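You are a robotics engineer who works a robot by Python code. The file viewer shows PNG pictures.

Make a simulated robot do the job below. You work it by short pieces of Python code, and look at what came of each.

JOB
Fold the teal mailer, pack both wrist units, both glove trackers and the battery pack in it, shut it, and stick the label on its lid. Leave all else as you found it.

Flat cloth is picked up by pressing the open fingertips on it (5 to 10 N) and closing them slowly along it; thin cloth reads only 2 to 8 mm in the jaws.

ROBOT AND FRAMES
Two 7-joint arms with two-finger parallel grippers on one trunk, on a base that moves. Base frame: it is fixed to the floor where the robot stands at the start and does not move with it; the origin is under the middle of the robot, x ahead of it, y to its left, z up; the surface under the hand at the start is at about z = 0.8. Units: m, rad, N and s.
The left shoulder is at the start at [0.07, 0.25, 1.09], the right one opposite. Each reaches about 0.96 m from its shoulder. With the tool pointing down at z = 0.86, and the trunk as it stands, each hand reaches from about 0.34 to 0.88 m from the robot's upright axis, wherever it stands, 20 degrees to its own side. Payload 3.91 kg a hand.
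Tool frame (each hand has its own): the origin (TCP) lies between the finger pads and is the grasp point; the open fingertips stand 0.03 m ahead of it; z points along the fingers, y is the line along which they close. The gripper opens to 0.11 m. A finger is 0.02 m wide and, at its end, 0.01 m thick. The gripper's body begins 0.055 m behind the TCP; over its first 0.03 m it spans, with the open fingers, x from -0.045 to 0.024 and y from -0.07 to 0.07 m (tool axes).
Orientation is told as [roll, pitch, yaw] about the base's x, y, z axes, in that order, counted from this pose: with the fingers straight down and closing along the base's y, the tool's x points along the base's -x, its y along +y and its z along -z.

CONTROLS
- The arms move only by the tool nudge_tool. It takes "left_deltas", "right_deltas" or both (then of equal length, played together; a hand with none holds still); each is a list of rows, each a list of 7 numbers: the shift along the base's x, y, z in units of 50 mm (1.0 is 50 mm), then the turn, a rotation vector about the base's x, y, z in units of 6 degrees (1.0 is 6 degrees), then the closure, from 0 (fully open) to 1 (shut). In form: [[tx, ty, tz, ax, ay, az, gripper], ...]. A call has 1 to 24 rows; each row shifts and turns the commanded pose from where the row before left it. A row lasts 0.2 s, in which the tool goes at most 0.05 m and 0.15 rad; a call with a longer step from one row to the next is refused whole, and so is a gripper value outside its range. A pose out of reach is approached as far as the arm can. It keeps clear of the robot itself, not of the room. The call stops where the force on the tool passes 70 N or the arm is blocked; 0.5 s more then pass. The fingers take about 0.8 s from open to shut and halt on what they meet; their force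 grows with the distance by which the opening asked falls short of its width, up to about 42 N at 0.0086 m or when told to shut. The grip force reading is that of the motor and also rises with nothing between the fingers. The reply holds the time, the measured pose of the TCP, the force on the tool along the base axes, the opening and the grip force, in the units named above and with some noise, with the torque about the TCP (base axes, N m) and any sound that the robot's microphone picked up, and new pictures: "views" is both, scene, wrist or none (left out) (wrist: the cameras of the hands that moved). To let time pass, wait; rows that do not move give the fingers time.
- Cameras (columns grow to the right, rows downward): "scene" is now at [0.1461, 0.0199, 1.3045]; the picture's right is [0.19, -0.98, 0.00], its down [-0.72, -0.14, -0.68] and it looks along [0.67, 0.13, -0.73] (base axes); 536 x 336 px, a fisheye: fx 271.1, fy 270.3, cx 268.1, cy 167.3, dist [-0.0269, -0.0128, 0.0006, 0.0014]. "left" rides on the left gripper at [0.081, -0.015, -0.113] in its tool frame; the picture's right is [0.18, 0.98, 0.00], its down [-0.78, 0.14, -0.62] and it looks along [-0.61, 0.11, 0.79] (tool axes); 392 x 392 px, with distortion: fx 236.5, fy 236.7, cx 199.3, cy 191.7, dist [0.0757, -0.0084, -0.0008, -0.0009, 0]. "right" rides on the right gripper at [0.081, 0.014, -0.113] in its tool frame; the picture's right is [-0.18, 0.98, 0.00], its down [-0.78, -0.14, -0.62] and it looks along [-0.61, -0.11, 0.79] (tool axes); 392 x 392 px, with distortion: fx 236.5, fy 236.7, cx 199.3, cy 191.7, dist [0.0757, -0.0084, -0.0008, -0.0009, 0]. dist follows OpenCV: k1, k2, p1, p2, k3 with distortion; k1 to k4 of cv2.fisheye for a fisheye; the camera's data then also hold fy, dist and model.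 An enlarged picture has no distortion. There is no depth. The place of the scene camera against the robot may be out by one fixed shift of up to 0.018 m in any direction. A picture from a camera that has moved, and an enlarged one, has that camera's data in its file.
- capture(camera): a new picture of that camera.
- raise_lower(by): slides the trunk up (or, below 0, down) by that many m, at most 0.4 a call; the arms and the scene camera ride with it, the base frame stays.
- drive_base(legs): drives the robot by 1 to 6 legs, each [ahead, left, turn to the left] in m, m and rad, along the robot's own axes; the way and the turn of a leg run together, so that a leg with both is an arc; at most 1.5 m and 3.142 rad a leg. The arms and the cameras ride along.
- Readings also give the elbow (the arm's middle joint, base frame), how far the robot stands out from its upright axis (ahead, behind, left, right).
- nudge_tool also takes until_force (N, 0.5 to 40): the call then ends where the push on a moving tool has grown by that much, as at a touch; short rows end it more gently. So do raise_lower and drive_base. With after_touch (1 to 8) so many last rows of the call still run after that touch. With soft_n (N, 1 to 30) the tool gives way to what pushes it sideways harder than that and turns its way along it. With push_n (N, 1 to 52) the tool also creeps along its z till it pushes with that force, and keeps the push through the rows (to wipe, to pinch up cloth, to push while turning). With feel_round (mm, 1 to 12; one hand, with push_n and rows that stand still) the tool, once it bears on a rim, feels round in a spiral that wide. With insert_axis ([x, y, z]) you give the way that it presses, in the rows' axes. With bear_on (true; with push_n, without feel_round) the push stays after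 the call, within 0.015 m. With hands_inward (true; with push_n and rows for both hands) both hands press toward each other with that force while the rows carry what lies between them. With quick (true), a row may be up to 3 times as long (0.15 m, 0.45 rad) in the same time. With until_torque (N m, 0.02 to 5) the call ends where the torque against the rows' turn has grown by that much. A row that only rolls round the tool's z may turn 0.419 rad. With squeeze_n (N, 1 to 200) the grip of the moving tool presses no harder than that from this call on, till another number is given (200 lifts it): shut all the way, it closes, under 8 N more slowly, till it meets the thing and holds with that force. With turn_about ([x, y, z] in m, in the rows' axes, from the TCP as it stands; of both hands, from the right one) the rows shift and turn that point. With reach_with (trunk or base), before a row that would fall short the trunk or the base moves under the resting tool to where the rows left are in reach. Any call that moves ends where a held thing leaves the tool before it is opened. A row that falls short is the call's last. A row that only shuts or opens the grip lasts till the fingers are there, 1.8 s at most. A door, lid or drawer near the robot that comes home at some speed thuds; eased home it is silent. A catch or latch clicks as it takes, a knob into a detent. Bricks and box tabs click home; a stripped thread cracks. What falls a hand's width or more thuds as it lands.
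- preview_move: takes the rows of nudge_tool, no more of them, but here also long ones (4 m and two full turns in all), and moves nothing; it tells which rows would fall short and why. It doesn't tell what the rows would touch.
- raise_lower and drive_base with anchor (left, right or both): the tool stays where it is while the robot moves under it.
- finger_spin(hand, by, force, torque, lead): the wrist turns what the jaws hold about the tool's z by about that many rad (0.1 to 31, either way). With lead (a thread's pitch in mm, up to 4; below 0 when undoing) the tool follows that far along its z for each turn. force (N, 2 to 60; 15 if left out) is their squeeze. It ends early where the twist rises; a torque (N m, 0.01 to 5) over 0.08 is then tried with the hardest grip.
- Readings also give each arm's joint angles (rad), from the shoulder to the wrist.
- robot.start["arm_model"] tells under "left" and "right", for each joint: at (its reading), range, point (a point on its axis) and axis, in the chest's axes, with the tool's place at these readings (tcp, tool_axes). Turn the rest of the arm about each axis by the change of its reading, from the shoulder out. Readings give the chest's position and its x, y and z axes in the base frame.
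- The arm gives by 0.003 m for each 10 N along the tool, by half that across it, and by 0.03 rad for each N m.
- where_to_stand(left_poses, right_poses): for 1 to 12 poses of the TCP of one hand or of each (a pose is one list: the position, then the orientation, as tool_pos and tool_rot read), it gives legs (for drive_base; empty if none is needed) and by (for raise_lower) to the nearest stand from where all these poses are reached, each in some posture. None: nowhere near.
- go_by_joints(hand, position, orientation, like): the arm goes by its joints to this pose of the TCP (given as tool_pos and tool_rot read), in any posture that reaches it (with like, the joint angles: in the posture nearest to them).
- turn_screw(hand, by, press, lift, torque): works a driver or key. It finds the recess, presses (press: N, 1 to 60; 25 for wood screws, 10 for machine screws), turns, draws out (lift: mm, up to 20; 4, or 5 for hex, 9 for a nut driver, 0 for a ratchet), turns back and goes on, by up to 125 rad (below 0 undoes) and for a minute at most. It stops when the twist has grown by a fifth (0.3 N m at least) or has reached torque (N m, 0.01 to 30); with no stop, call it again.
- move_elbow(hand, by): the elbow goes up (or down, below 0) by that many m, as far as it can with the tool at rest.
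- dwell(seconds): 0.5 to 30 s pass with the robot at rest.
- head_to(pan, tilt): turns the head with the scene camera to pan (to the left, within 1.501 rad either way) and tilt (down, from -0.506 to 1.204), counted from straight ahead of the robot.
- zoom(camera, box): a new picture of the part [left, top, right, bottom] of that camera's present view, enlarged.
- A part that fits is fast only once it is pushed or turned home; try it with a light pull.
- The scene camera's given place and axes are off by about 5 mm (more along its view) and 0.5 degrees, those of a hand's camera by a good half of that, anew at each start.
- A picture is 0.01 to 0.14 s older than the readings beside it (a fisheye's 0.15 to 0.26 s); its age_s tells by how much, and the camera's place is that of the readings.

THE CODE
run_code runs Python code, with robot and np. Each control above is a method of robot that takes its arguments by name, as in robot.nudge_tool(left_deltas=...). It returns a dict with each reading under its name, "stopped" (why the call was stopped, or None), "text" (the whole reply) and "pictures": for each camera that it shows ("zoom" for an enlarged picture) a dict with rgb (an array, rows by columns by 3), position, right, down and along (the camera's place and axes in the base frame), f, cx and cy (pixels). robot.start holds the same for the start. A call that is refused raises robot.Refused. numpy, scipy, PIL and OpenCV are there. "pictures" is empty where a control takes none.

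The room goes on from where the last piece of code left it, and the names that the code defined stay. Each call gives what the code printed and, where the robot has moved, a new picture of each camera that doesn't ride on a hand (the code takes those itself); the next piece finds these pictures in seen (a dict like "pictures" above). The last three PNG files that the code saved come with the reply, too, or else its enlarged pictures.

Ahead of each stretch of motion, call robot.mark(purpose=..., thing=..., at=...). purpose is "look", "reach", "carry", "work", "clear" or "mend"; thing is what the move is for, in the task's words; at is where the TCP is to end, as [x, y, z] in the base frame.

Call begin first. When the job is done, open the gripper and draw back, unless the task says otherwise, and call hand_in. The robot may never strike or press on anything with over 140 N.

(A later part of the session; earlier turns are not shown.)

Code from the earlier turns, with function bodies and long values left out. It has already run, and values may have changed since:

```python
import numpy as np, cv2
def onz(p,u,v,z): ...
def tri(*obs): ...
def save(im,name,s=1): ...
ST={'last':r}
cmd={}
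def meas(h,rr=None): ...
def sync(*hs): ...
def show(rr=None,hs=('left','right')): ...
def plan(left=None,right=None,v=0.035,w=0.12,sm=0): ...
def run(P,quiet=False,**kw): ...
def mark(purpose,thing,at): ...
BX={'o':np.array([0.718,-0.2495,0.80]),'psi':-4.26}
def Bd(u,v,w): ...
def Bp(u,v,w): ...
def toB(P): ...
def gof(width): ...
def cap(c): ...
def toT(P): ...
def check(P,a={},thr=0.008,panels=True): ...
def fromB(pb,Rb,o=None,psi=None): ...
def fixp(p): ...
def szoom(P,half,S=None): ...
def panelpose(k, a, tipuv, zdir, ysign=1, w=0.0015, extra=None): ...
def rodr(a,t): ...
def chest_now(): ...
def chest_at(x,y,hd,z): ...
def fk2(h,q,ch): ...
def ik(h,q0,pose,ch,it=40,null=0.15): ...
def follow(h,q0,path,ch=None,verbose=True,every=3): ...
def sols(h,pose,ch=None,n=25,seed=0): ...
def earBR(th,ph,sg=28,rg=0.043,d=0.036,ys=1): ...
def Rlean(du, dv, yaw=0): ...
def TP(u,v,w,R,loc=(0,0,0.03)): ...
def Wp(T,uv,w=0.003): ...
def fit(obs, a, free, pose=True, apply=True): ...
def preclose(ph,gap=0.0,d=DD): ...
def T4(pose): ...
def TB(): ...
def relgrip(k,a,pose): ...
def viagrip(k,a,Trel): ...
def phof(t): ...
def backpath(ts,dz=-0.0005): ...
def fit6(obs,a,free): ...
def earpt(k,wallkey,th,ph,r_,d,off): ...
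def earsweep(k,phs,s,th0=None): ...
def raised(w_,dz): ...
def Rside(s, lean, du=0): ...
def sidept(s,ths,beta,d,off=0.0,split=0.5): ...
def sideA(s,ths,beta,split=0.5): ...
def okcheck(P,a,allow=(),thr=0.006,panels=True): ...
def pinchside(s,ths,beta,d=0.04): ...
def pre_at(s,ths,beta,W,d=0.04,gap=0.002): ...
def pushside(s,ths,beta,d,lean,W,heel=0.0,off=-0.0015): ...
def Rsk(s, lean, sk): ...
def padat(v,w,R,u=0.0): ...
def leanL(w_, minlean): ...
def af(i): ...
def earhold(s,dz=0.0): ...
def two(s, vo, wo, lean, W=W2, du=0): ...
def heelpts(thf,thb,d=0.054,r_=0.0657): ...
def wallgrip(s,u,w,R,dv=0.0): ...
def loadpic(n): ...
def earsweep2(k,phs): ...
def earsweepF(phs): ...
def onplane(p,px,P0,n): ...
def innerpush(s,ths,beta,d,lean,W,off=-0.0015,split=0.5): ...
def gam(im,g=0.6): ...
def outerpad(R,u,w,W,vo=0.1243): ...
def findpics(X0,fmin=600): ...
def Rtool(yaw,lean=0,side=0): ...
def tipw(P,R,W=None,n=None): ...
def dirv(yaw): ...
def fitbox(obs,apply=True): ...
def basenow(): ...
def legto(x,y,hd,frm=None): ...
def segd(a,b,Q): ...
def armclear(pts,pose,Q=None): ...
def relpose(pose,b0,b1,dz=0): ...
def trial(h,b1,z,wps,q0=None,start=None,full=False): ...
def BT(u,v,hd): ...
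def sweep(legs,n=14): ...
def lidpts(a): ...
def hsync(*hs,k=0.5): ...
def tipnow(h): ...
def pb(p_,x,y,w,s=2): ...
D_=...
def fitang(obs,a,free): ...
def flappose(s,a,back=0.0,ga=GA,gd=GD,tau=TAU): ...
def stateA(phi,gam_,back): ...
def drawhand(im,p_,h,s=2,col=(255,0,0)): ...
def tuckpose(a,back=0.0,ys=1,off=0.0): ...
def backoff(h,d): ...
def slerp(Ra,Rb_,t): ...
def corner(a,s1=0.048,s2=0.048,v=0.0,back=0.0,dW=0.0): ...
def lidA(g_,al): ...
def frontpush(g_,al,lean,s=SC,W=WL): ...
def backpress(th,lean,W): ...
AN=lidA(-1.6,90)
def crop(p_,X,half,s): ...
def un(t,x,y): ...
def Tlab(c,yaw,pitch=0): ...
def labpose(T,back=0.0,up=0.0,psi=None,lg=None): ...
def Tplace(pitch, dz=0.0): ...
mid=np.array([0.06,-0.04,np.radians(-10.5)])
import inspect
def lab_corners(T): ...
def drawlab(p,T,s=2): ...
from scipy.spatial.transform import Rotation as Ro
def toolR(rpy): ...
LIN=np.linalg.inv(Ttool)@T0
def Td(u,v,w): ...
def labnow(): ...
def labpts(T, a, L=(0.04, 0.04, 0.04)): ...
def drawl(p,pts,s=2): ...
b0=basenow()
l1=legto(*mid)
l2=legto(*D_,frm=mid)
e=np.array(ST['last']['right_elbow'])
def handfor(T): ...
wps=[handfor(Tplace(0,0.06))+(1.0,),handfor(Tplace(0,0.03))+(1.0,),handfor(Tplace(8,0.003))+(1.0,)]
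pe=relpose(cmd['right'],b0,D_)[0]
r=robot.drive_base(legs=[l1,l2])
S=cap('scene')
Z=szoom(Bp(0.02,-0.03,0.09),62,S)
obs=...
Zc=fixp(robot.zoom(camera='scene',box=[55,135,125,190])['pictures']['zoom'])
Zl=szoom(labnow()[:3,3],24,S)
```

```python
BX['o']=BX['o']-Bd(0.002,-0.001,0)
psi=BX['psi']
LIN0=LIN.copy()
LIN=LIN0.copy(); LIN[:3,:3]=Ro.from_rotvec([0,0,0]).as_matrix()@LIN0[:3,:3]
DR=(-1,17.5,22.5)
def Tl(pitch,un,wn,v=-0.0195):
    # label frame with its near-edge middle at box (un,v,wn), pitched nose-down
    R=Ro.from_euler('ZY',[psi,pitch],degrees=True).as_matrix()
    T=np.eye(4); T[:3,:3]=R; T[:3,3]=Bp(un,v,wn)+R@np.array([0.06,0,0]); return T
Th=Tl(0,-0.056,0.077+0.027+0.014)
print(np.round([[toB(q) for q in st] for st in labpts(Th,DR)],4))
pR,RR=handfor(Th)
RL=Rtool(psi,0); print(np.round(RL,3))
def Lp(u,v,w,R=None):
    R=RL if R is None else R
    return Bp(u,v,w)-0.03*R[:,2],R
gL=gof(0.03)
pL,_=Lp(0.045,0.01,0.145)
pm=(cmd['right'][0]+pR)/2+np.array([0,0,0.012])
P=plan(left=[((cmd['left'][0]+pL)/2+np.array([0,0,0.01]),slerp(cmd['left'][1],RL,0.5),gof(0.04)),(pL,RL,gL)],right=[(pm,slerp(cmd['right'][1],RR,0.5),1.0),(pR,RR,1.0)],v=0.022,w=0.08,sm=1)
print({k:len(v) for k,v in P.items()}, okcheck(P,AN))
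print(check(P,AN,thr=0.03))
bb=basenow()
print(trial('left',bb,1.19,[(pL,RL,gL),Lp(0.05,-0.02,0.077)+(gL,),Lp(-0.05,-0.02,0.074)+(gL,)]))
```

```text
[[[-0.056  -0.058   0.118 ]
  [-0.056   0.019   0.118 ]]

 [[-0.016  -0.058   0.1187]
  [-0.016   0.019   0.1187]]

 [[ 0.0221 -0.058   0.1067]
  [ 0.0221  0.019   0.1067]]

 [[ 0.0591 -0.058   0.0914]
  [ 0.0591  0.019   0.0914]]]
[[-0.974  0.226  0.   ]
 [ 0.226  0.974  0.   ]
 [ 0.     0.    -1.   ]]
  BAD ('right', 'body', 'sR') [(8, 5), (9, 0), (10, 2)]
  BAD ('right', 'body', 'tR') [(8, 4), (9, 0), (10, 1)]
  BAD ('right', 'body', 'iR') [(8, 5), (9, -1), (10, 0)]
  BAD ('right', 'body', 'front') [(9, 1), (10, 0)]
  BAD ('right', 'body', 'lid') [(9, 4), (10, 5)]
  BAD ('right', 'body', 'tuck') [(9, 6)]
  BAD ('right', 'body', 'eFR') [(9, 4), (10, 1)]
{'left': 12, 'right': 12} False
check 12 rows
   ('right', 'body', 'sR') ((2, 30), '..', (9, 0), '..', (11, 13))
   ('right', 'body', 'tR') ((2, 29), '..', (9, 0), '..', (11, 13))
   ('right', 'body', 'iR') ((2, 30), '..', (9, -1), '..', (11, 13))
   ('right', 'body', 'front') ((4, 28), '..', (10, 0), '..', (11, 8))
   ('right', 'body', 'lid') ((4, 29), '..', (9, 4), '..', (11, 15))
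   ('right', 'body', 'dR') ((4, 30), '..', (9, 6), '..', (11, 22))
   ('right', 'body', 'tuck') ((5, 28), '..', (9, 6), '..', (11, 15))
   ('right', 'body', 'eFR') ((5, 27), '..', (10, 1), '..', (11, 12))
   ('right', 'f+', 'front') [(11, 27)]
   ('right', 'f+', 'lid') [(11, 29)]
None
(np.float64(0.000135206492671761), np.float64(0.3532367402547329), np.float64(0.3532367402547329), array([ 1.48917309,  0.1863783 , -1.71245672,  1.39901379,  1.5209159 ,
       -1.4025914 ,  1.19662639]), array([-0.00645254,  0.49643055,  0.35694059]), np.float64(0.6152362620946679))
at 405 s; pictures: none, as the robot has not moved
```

```python
pm=pR+Bd(0.012,-0.015,0.047); pm2=pR+Bd(-0.002,0,0.028)
pLm=(cmd['left'][0]*0.3+pL*0.7)+np.array([0,0,0.015]); pLm2=pL+Bd(-0.01,0.012,0.008)
P=plan(left=[(pLm,slerp(cmd['left'][1],RL,0.75),gof(0.03)),(pLm2,RL,gL),(pL,RL,gL)],right=[(pm,RR,1.0),(pm2,RR,1.0),(pR,RR,1.0)],v=0.02,w=0.08,sm=1)
print({k:len(v) for k,v in P.items()}); ok=okcheck(P,AN); print(ok)
check(P,AN,thr=0.015)
if ok:
    mark('carry','label',pR)
    r=run(P,views='wrist')
    S=cap('scene'); Z=szoom(Bp(0.0,-0.02,0.09),45,S); save(drawl(Z,labpts(labnow(),DR)),'z.png')
    L_=cap('left'); save(drawl(L_,labpts(labnow(),DR)),'l.png')
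    Rr_=cap('right'); save(drawl(Rr_,labpts(labnow(),DR)),'r.png')
```

```text
{'left': 14, 'right': 14}
True
check 14 rows
   ('right', 'body', 'front') [(11, 14), (12, 9), (13, 8)]
   ('right', 'body', 'eFR') [(12, 12), (13, 12)]
   ('right', 'body', 'sR') [(12, 14), (13, 13)]
   ('right', 'body', 'tR') [(12, 14), (13, 13)]
   ('right', 'body', 'iR') [(12, 13), (13, 13)]
left p [ 0.7222 -0.3625  0.9753] err mm [0.3 0.7 0.3] deg [ 0.1  0.1 -0. ] F [0.2, -0.1, 0.0] T [0.01, -0.01, 0.03] w 0.03 gf 0.0 q [ 1.76  0.08 -2.02  1.08  1.96 -1.3   0.87]
right p [ 0.6015 -0.4019  0.9181] err mm [ 0.9  2.2 -0.3] deg [-0.  -0.2 -0.1] F [0.9, 0.1, 0.8] T [-0.03, 0.0, 0.0] w 0.0002 gf 38.2 q [ 0.31  0.56 -0.74  1.94  0.05 -0.22 -1.  ]
t 408.2 stopped None ["left joints allow a turn about the tool's z of: [3.84, -2.269]", "right joints allow a turn about the tool's z of: [3.491, -4.014]"]
at 408 s; pictures: scene, z.png, l.png, r.png
```

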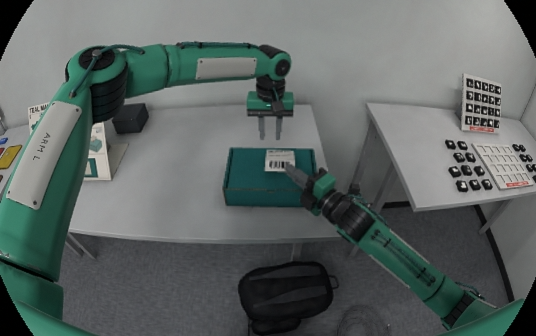

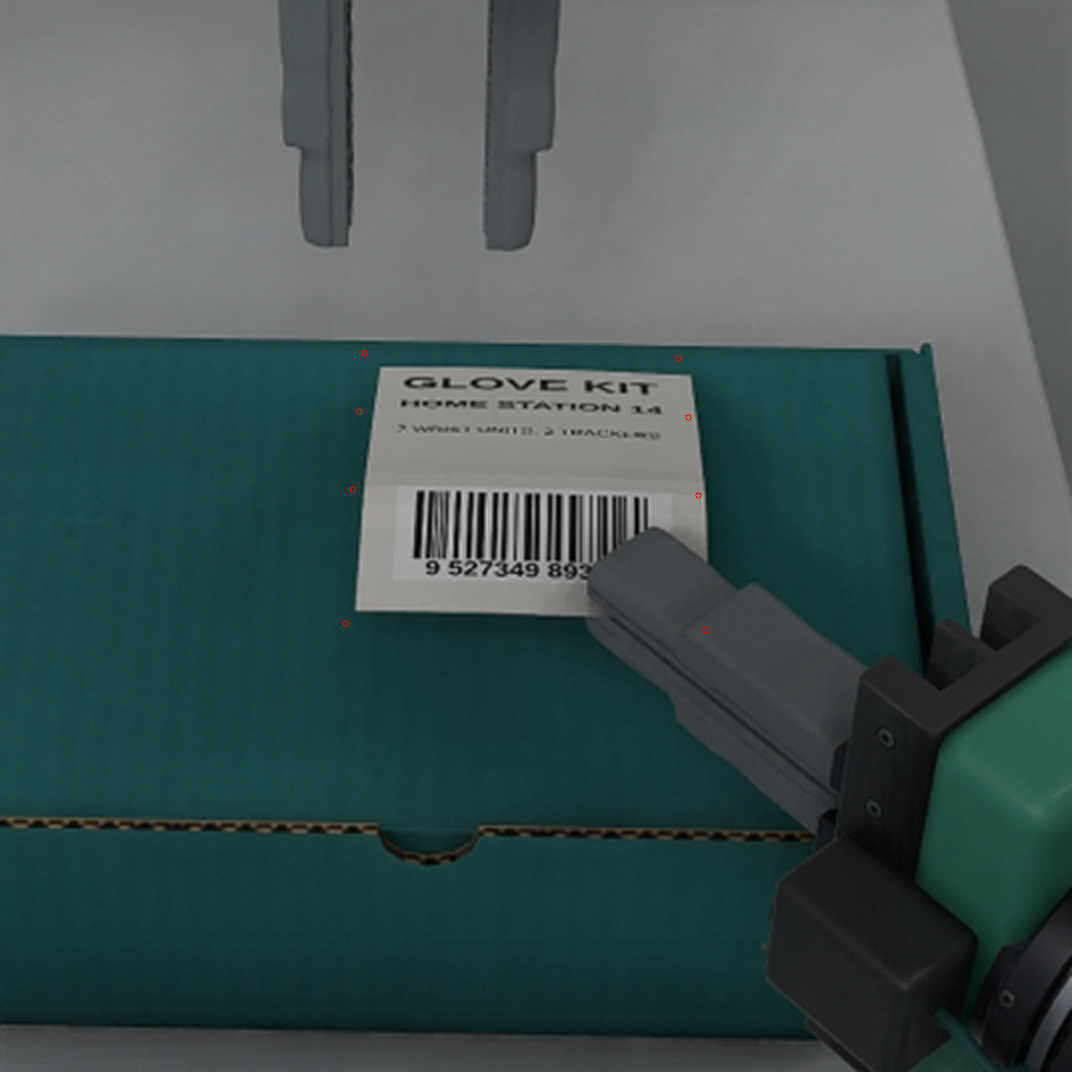

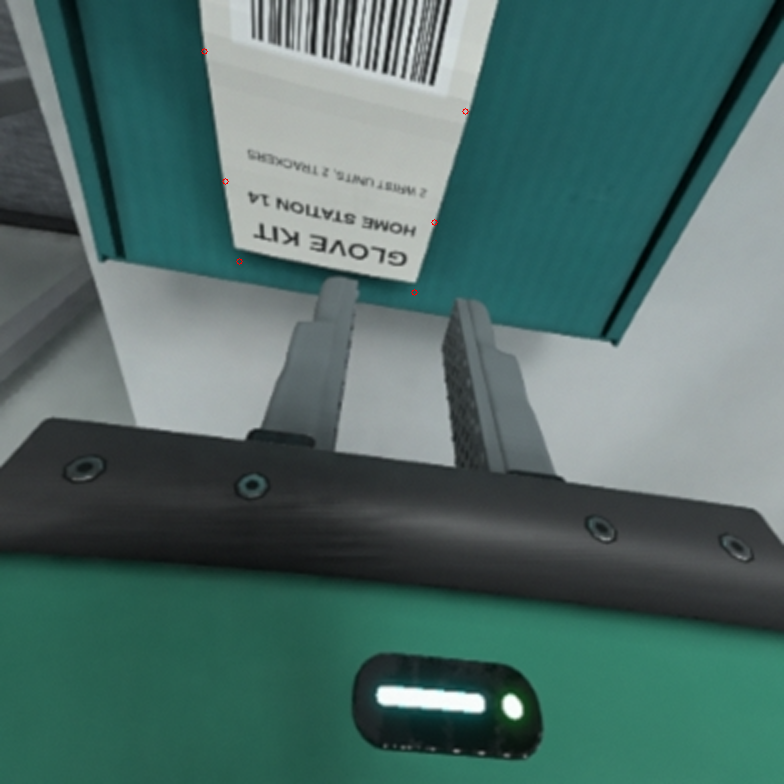

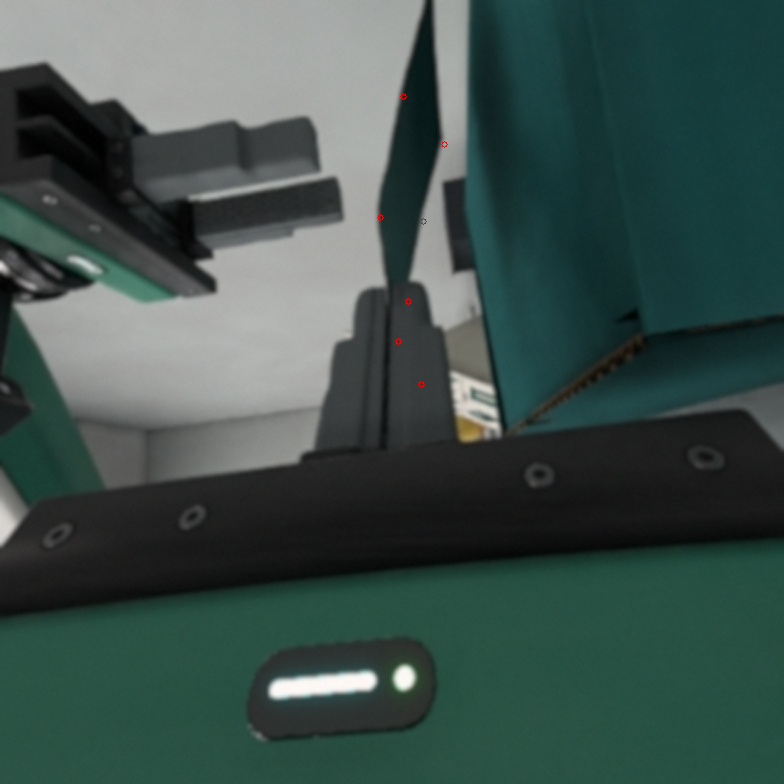

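```python
f=lambda a:((a[0]-.5)/2,(a[1]-.5)/2)
for nm,a,b in [('farL',(380,366),(416,283)),('farR',(692,375),(234,246)),('boxBR',(929,344),(101,261))]:
    X=tri((Z,)+f(a),(L_,)+f(b)); print(nm,np.round(toB(X[0]),4),X[1])
for nm,b in [('BL',(617,343)),('BR',(101,261))]:
    print(nm,np.round(toB(onz(L_,*f(b),0.878)),4))
X=tri((Rr_,)+f((440,140)),(L_,)+f((416,283))); print('farL R/L',np.round(toB(X[0]),4),X[1])
X=tri((Rr_,)+f((440,140)),(Z,)+f((380,366))); print('farL R/S',np.round(toB(X[0]),4),X[1])
print('nearL',np.round(toB(onz(Z,*f((356,610)),0.9195)),4))
print(np.round([[toB(q) for q in st] for st in labpts(labnow(),DR)],4).reshape(4,6))
```

```text
farL [0.0545 0.0192 0.0925] [0.002060021862194713, 0.0020600218621946264]
farR [ 0.0534 -0.0584  0.0913] [0.0006077477242224081, 0.0006077477242225439]
boxBR [ 0.0773 -0.1194  0.0808] [0.0009612148600337914, 0.0009612148600335559]
BL [0.077  0.1326 0.078 ]
BR [ 0.0781 -0.12    0.078 ]
farL R/L [0.0575 0.0197 0.0925] [0.002854388419484624, 0.002854388419484541]
farL R/S [0.0567 0.0164 0.0922] [0.0019441750229206075, 0.0019441750229207825]
nearL [-0.0534  0.0191  0.1195]
[[-0.0556 -0.0557  0.1177 -0.0555  0.0213  0.1177]
 [-0.0156 -0.0557  0.1186 -0.0155  0.0213  0.1185]
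 [ 0.0226 -0.0558  0.1066  0.0227  0.0212  0.1066]
 [ 0.0596 -0.0558  0.0914  0.0597  0.0212  0.0914]]
at 408 s; pictures: none, as the robot has not moved
```

```python
hsync('right')
offs=cmd['right'][0]-meas('right')[0]
Ta=Tl(0,-0.0555,0.104,v=-0.0175); Tb=Tl(6,-0.0595,0.0965,v=-0.0175)
pa,Ra=handfor(Ta); pb_,Rb=handfor(Tb)
print(pa-cmd['right'][0])
pL1,_=Lp(0.044,-0.012,0.118); pL2,_=Lp(0.044,-0.0190,0.096)
P=plan(left=[(pL1,RL,gL),(pL2,RL,gL)],right=[(pa,Ra,1.0),(pb_,Rb,1.0)],v=0.008,w=0.035)
print({k:len(v) for k,v in P.items()}); check(P,AN,thr=0.008)
mark('carry','label',pb_)
r=run(P,until_force=4,views='wrist')
S=cap('scene'); Z=szoom(Bp(0.0,-0.02,0.09),45,S); save(Z['rgb'],'z.png',2)
L_=cap('left'); save(L_['rgb'],'l.png',2)
Rr_=cap('right'); save(Rr_['rgb'],'r.png',2)
```

```text
[ 0.00046463  0.00073506 -0.01385962]
{'left': 8, 'right': 8}
check 8 rows
   ('right', 'body', 'front') [(0, 7), (1, 7), (2, 7)]
   ('right', 'f+', 'front') [(7, 7)]
   ('right', 'f+', 'lid') [(7, 7)]
left p [ 0.7132 -0.3895  0.9246] err mm [-1.2  1.7 -1.4] deg [ 0.1  0.1 -0. ] F [0.5, -0.1, 0.3] T [0.0, -0.01, -0.01] w 0.03 gf 0.0 q [ 1.69  0.   -2.05  1.    1.94 -1.25  0.88]
right p [ 0.5983 -0.4     0.898 ] err mm [0.6 1.4 0.3] deg [ 0.1 -0.3 -0.1] F [0.3, 0.0, 0.2] T [-0.01, 0.01, 0.0] w 0.0002 gf 37.7 q [ 0.33  0.58 -0.77  1.94  0.1  -0.28 -0.96]
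t 411.1 stopped None ["left joints allow a turn about the tool's z of: [3.84, -2.269]", "right joints allow a turn about the tool's z of: [3.316, -4.014]"]
at 411 s; pictures: scene, z.png, l.png, r.png
```

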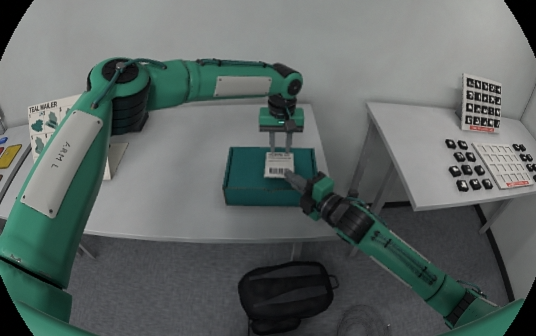

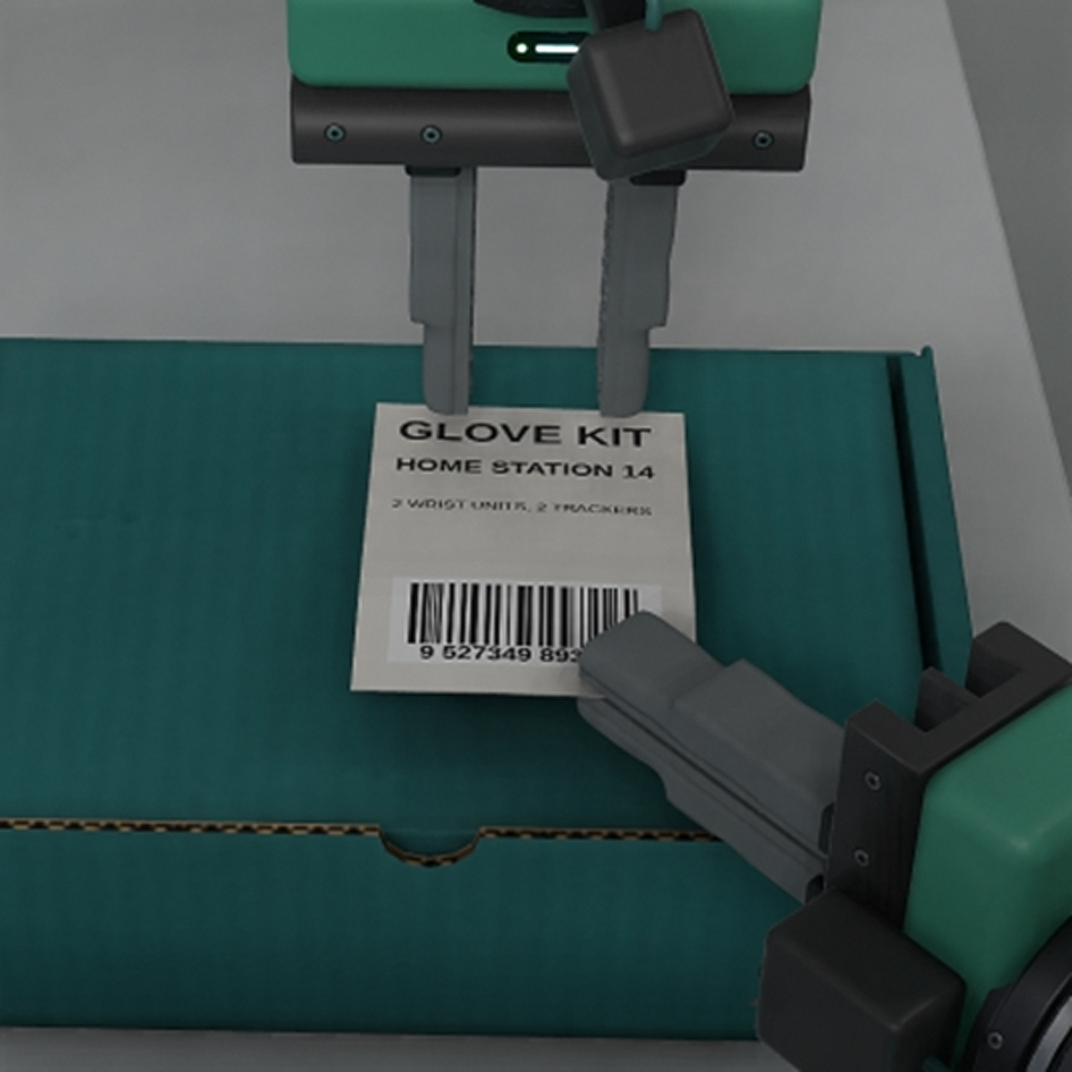

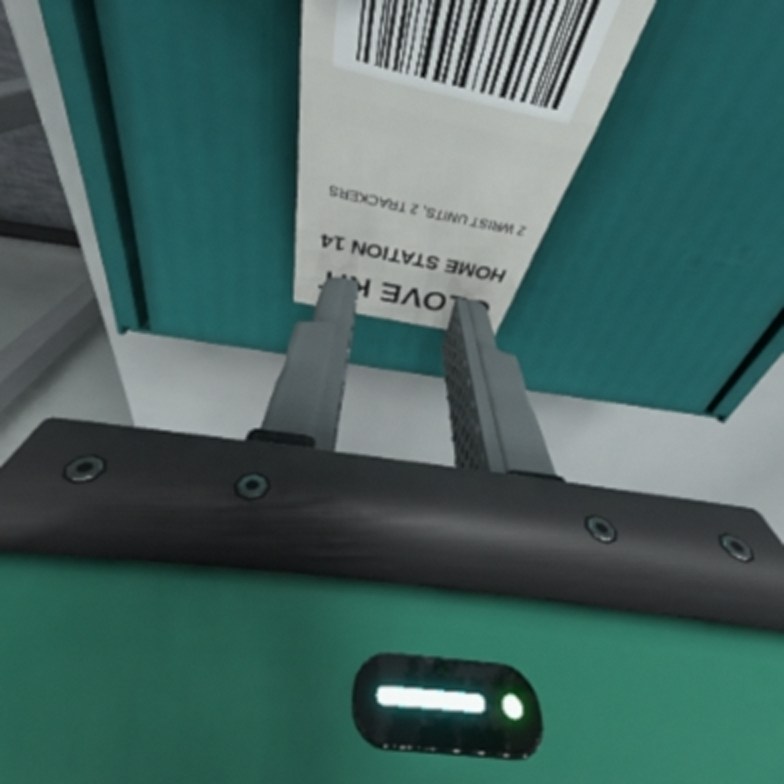

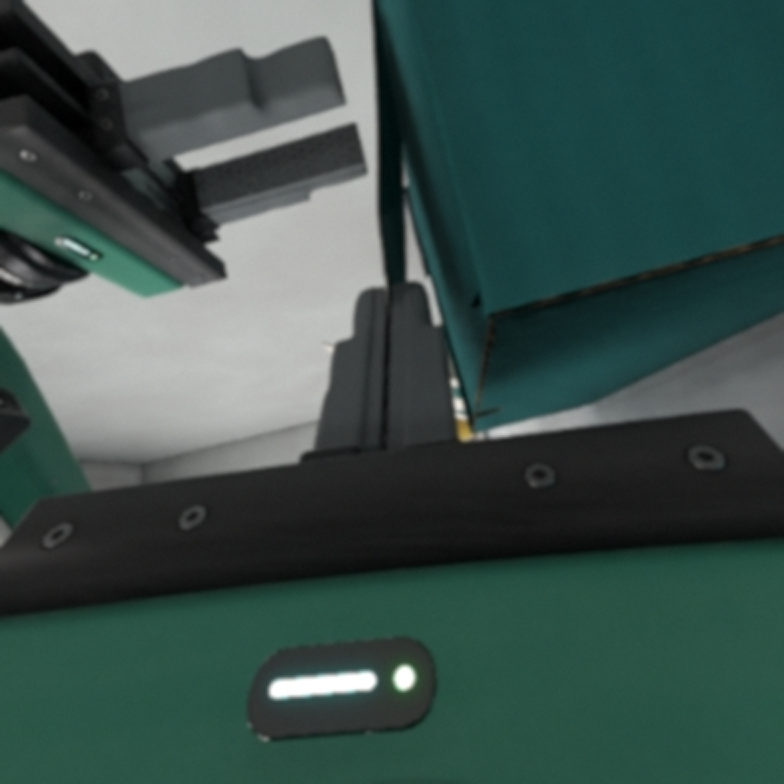

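```python
pL3,_=Lp(0.0445,-0.0190,0.082)
mark('work','label',Lp(0.0445,-0.019,0.0765)[0])
P=plan(left=[(pL3,RL,gL)],v=0.008)
r=run(P,until_force=4,quiet=True); print(r['stopped'],toB(tipnow('left')),r['left_ft_force'],r['right_ft_force'])
r=robot.nudge_tool(left_deltas=[[0,0,0,0,0,0,gL]]*6,push_n=8,bear_on=True); ST['last']=r
print(r['text'][:600]); print(toB(tipnow('left')),r['left_ft_force'],r['left_wrist_torque'],r['right_ft_force'])
S=cap('scene'); Z=szoom(Bp(0.0,-0.02,0.09),45,S); save(Z['rgb'],'z.png',2)
L_=cap('left'); save(L_['rgb'],'l.png',2)
Rr_=cap('right'); save(Rr_['rgb'],'r.png',2)
```

```text
None [ 0.04479285 -0.01894045  0.08160007] [0.3, -0.3, -0.5] [-0.2, 0.1, -0.4]
time: 413.6
left_tool_pos: [0.7156, -0.39, 0.9074]
left_tool_rot: [0.001, 0.0, -0.229]
left_ft_force: [-1.8, 1.6, 7.9]
left_mean force: [-1.13, 0.97, 6.11]
left_still pressing with: 8
left_wrist_torque: [0.03, 0.0, -0.05]
left_gripper_width: 0.03
left_gripper_force: 0.1
left_joint angles: [1.67, -0.009, -2.07, 0.979, 1.948, -1.22, 0.869]
left_elbow: [0.5355, -0.0858, 1.2193]
right_tool_pos: [0.5984, -0.4001, 0.8979]
right_tool_rot: [-1.492, -0.069, 2.069]
right_ft_force: [0.8, -0.3, -1.0]
right_mean force: [1.13, -0.76, -0.73]
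right_wrist_torque: [0.03, 0.02, -0.04]
right_gripper_width: 0.0002
[ 0.04492665 -0.01748638  0.07740001] [-1.8, 1.6, 7.9] [0.03, 0.0, -0.05] [0.8, -0.3, -1.0]
at 414 s; pictures: scene, z.png, l.png, r.png
```

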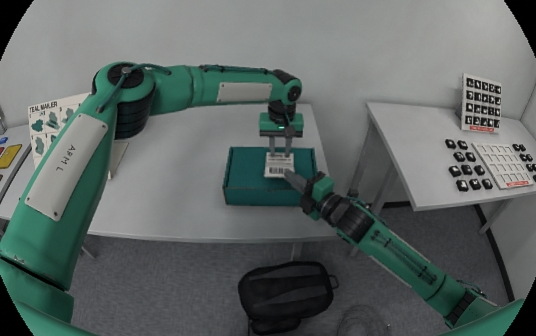

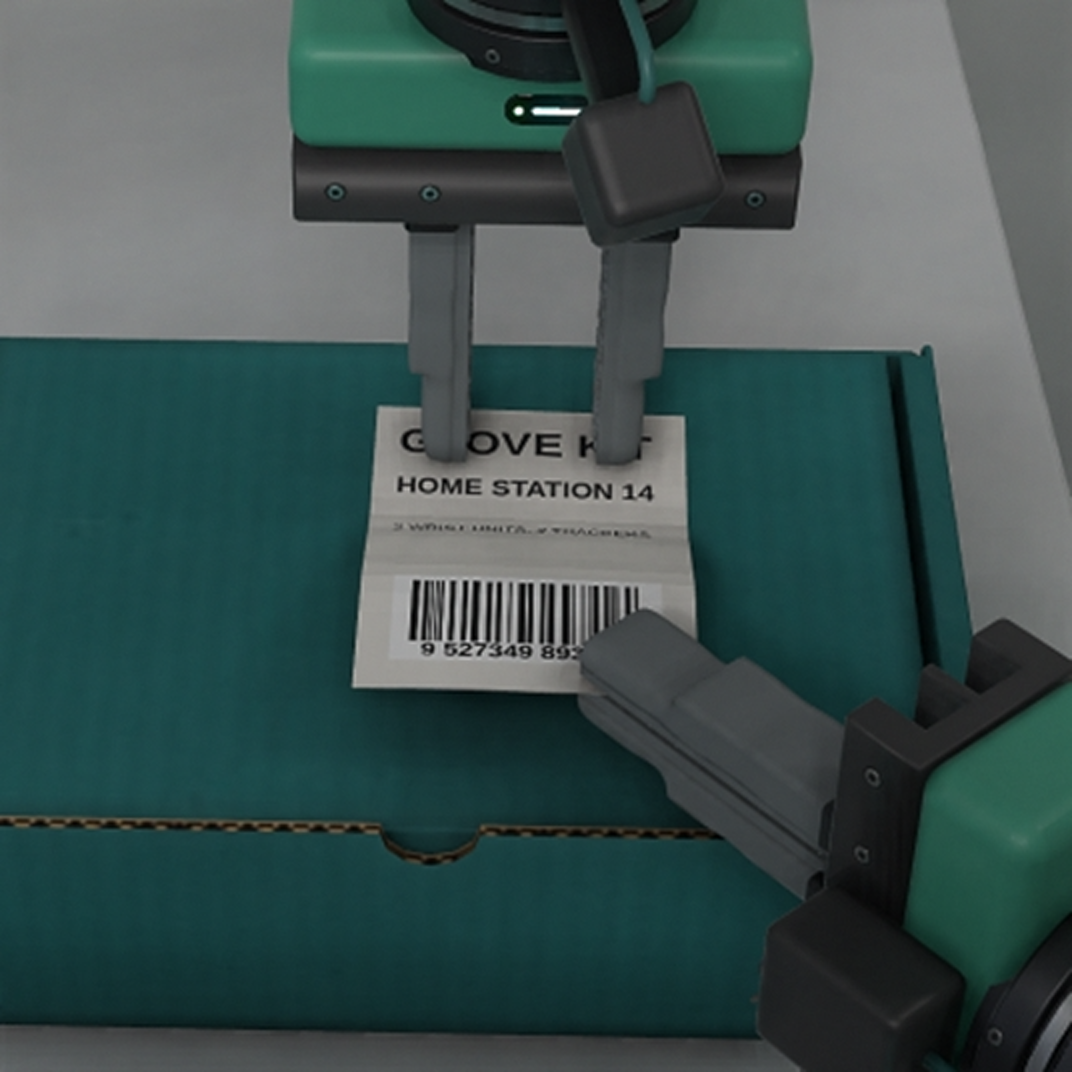

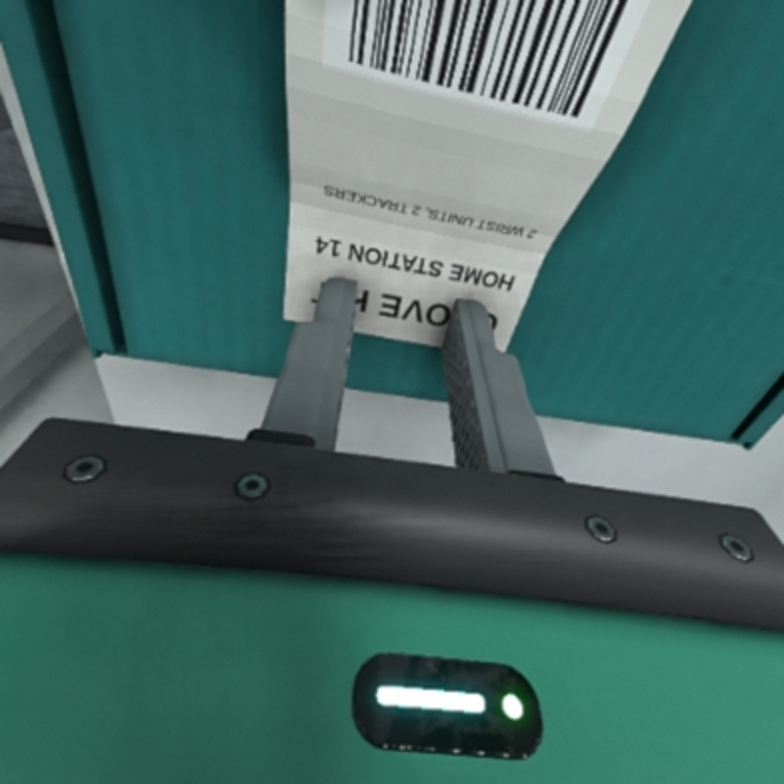

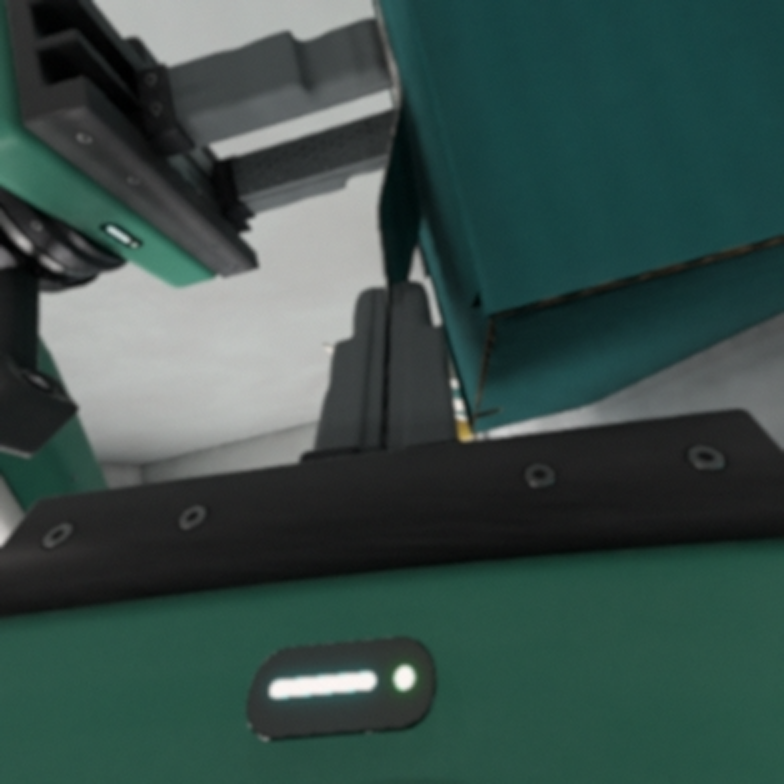

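```python
p0,R0=cmd['right']; zt=R0[:,2]; up=-R0[:,1]
w0=p0+0.005*up; w1=w0-0.045*zt; w2=p0-0.10*zt+np.array([0,0,0.035]); w3=p0-0.13*zt+np.array([0,0,0.075])
P=plan(right=[(w0,R0,gof(0.011)),(w1,R0,gof(0.011))],v=0.012)
print(len(P['right'])); check(P,AN,thr=0.008)
mark('clear','label',w3)
r=run(P,until_force=5,squeeze_n=200,quiet=True); print(r['stopped'],r['right_gripper_width'],r['left_ft_force'],r['right_ft_force'])
S=cap('scene'); Z=szoom(Bp(0.0,-0.02,0.09),45,S); save(Z['rgb'],'z.png',2)
Rr_=cap('right'); save(Rr_['rgb'],'r.png',2)
L_=cap('left'); save(L_['rgb'],'l.png',2)
```

```text
5
check 5 rows
   ('right', 'f+', 'front') [(0, 7), (1, 7), (2, 7), (3, 7)]
   ('right', 'f+', 'lid') [(0, 6), (1, 8)]
None 0.011 [-2.0, 1.8, 7.9] [0.0, -0.1, 0.2]
at 417 s; pictures: scene, z.png, r.png, l.png
```

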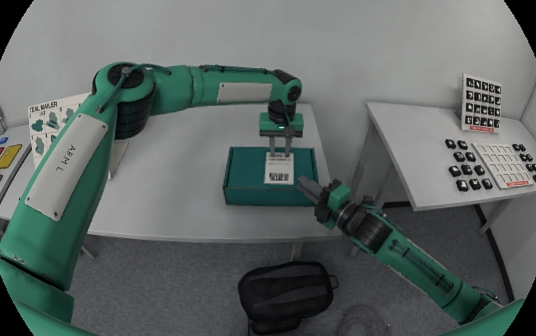

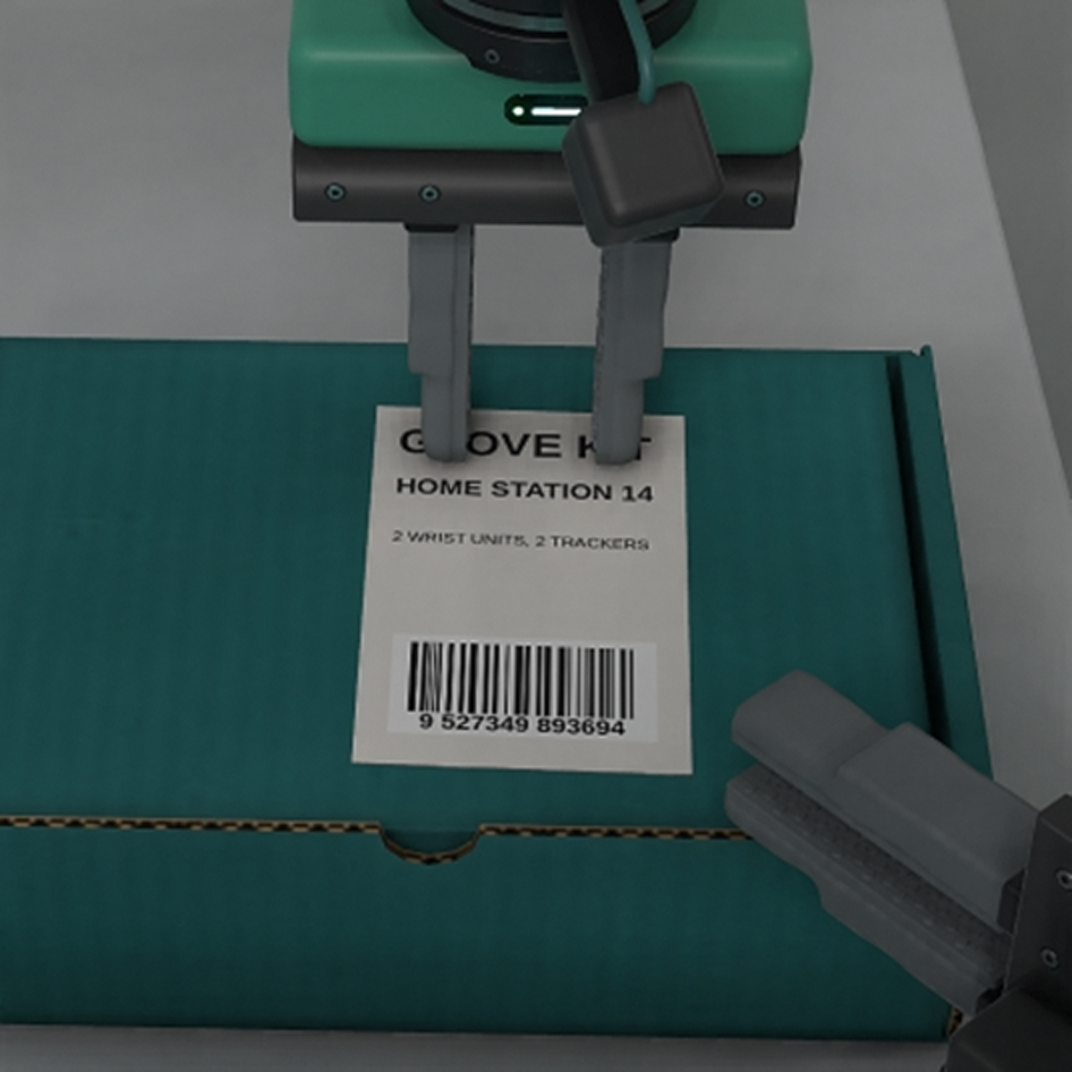

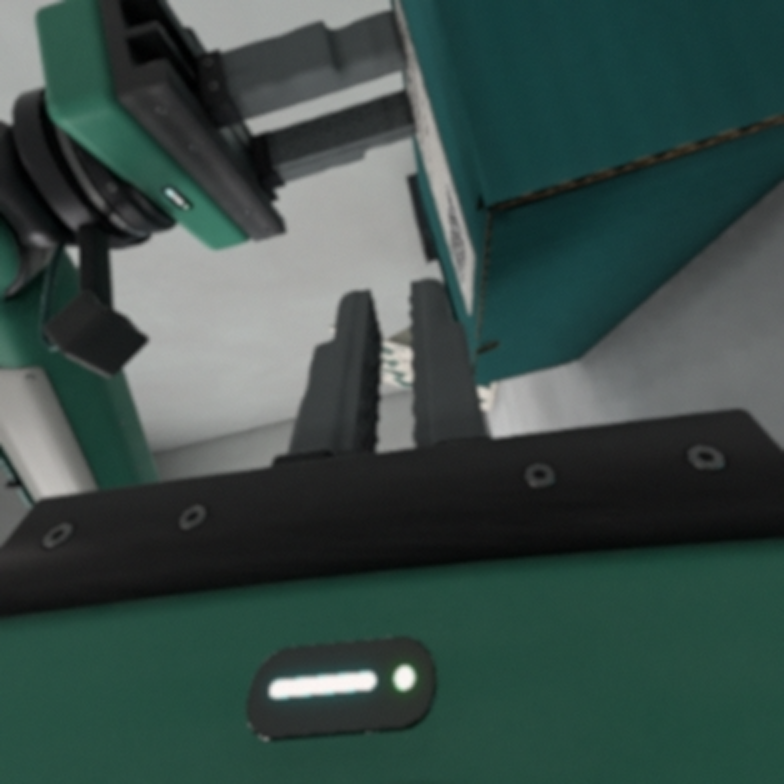

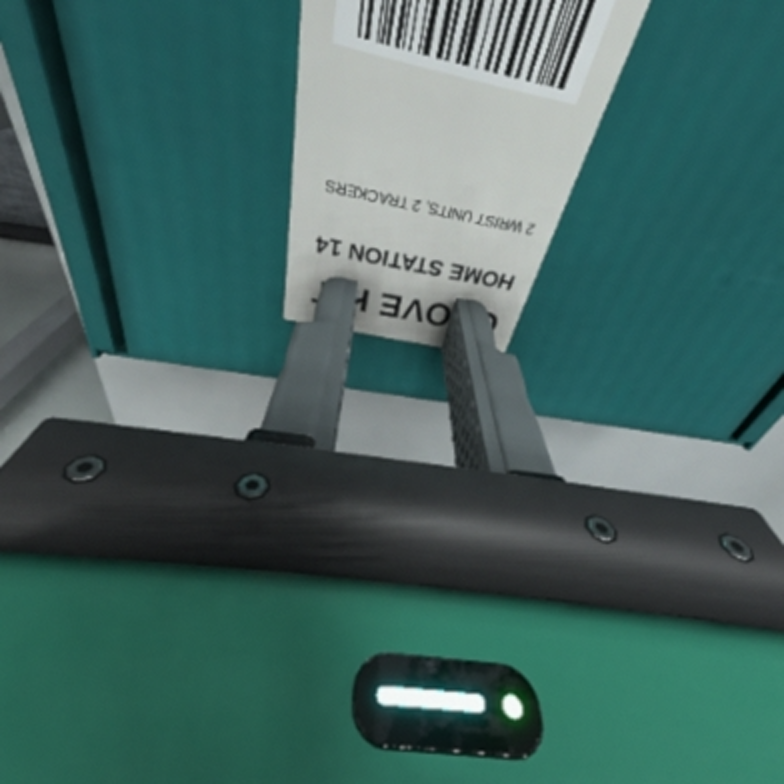

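```python
sync('left')
def dab(u,wl,first=False):
    t0=toB(tipnow('left')); 
    a=Lp(t0[0]-0.002,-0.019,t0[2]+0.009)[0]; b=Lp(u+0.002,-0.019,wl+0.009)[0]; c=Lp(u,-0.019,wl+0.0025)[0]
    kw={}
    if first:
        kw['right']=[(w2,R0,gof(0.03)),(w3,R0,gof(0.07)),(w3+np.array([0,0,0.01])-0.015*zt,R0,0.0)]
    P=plan(left=[(a,RL,gL),(b,RL,gL),(c,RL,gL)],v=0.025 if first else 0.012,**kw)
    if first: print({k:len(v) for k,v in P.items()}); assert okcheck({'right':P['right']},AN)
    mark('work','label',Lp(u,-0.019,wl)[0])
    r=run(P,quiet=True); assert r['stopped'] is None, r['stopped']
    f0=r['left_ft_force']
    r=robot.nudge_tool(left_deltas=[[0,0,0,0,0,0,gL]]*6,push_n=10); ST['last']=r; sync('left')
    print(u,r['time'],f0,'->',r['left_ft_force'],r.get('left_mean force'),r['left_wrist_torque'],np.round(toB(tipnow('left')),4),r['stopped'])
dab(0.021,0.0768,True)
S=cap('scene'); Z=szoom(Bp(0.0,-0.02,0.09),45,S); save(Z['rgb'],'z.png',2)
print(ST['last']['text'][:900])
```

```text
{'left': 7, 'right': 7}
0.021 419.9 [-0.4, -0.3, 1.7] -> [-2.3, 2.2, 10.5] [-1.08, 0.87, 8.96] [0.05, -0.05, -0.01] [ 0.0216 -0.0205  0.0768] None
time: 419.9
left_tool_pos: [0.6921, -0.3876, 0.9068]
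left_tool_rot: [0.0, -0.003, -0.225]
left_ft_force: [-2.3, 2.2, 10.5]
left_mean force: [-1.08, 0.87, 8.96]
left_wrist_torque: [0.05, -0.05, -0.01]
left_gripper_width: 0.0301
left_gripper_force: 0.0
left_joint angles: [1.686, 0.024, -2.07, 1.096, 1.916, -1.19, 0.949]
left_elbow: [0.5409, -0.0705, 1.2286]
right_tool_pos: [0.4721, -0.4728, 0.9949]
right_tool_rot: [-1.49, -0.075, 2.08]
right_ft_force: [0.5, 0.6, 0.8]
right_mean force: [0.13, -0.16, -0.1]
right_wrist_torque: [-0.04, -0.01, 0.01]
right_gripper_width: 0.1098
right_gripper_force: 0.0
right_joint angles: [0.077, 0.946, -0.511, 2.379, 0.19, -0.347, -0.841]
right_elbow: [0.024, -0.7954, 0.9506]
left joints allow a turn about the tool's z of: [3.84, -2.269]
trunk travel left (down, up): [-0.628, 0.312]
robot x, y, heading: [0.03, -0.2162, -0.202]
stands out: [0.736, 0.29, 0.325, 0
at 420 s; pictures: scene, z.png
```

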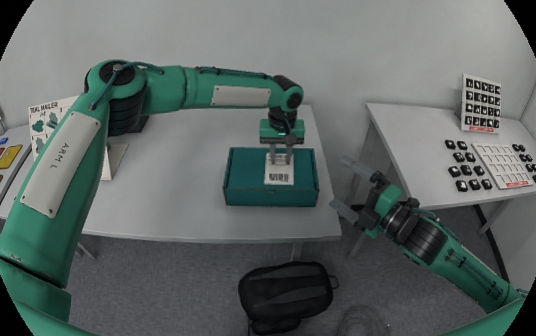

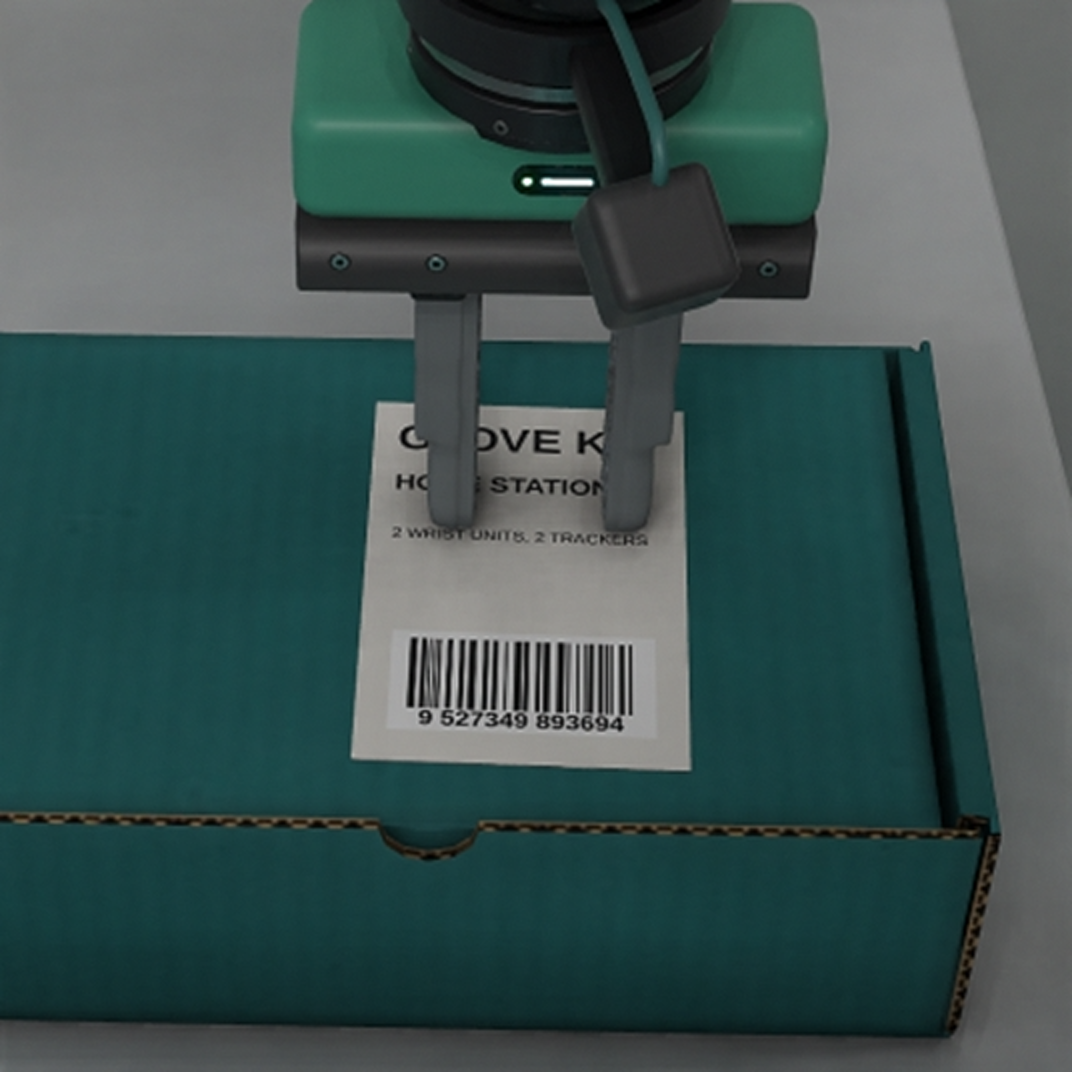

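```python
dab(-0.001,0.0762); dab(-0.024,0.0756); dab(-0.047,0.075)
S=cap('scene'); Z=szoom(Bp(0.0,-0.02,0.09),45,S); save(Z['rgb'],'z.png',2)
L_=cap('left'); save(L_['rgb'],'l.png',2)
```

```text
-0.001 422.5 [0.4, 1.9, 3.7] -> [0.4, 0.8, 9.8] [1.23, -0.11, 8.94] [0.02, -0.09, -0.01] [-0.0006 -0.0198  0.0761] None
-0.024 424.9 [2.1, 0.0, 6.3] -> [1.2, 1.2, 10.2] [1.41, 0.17, 9.64] [-0.01, -0.18, 0.02] [-0.0229 -0.0195  0.0755] None
-0.047 427.4 [0.9, 0.6, 2.7] -> [-1.0, 1.4, 8.8] [-0.86, 1.66, 9.52] [-0.08, -0.04, 0.03] [-0.0487 -0.0182  0.0748] None
at 427 s; pictures: scene, z.png, l.png
```

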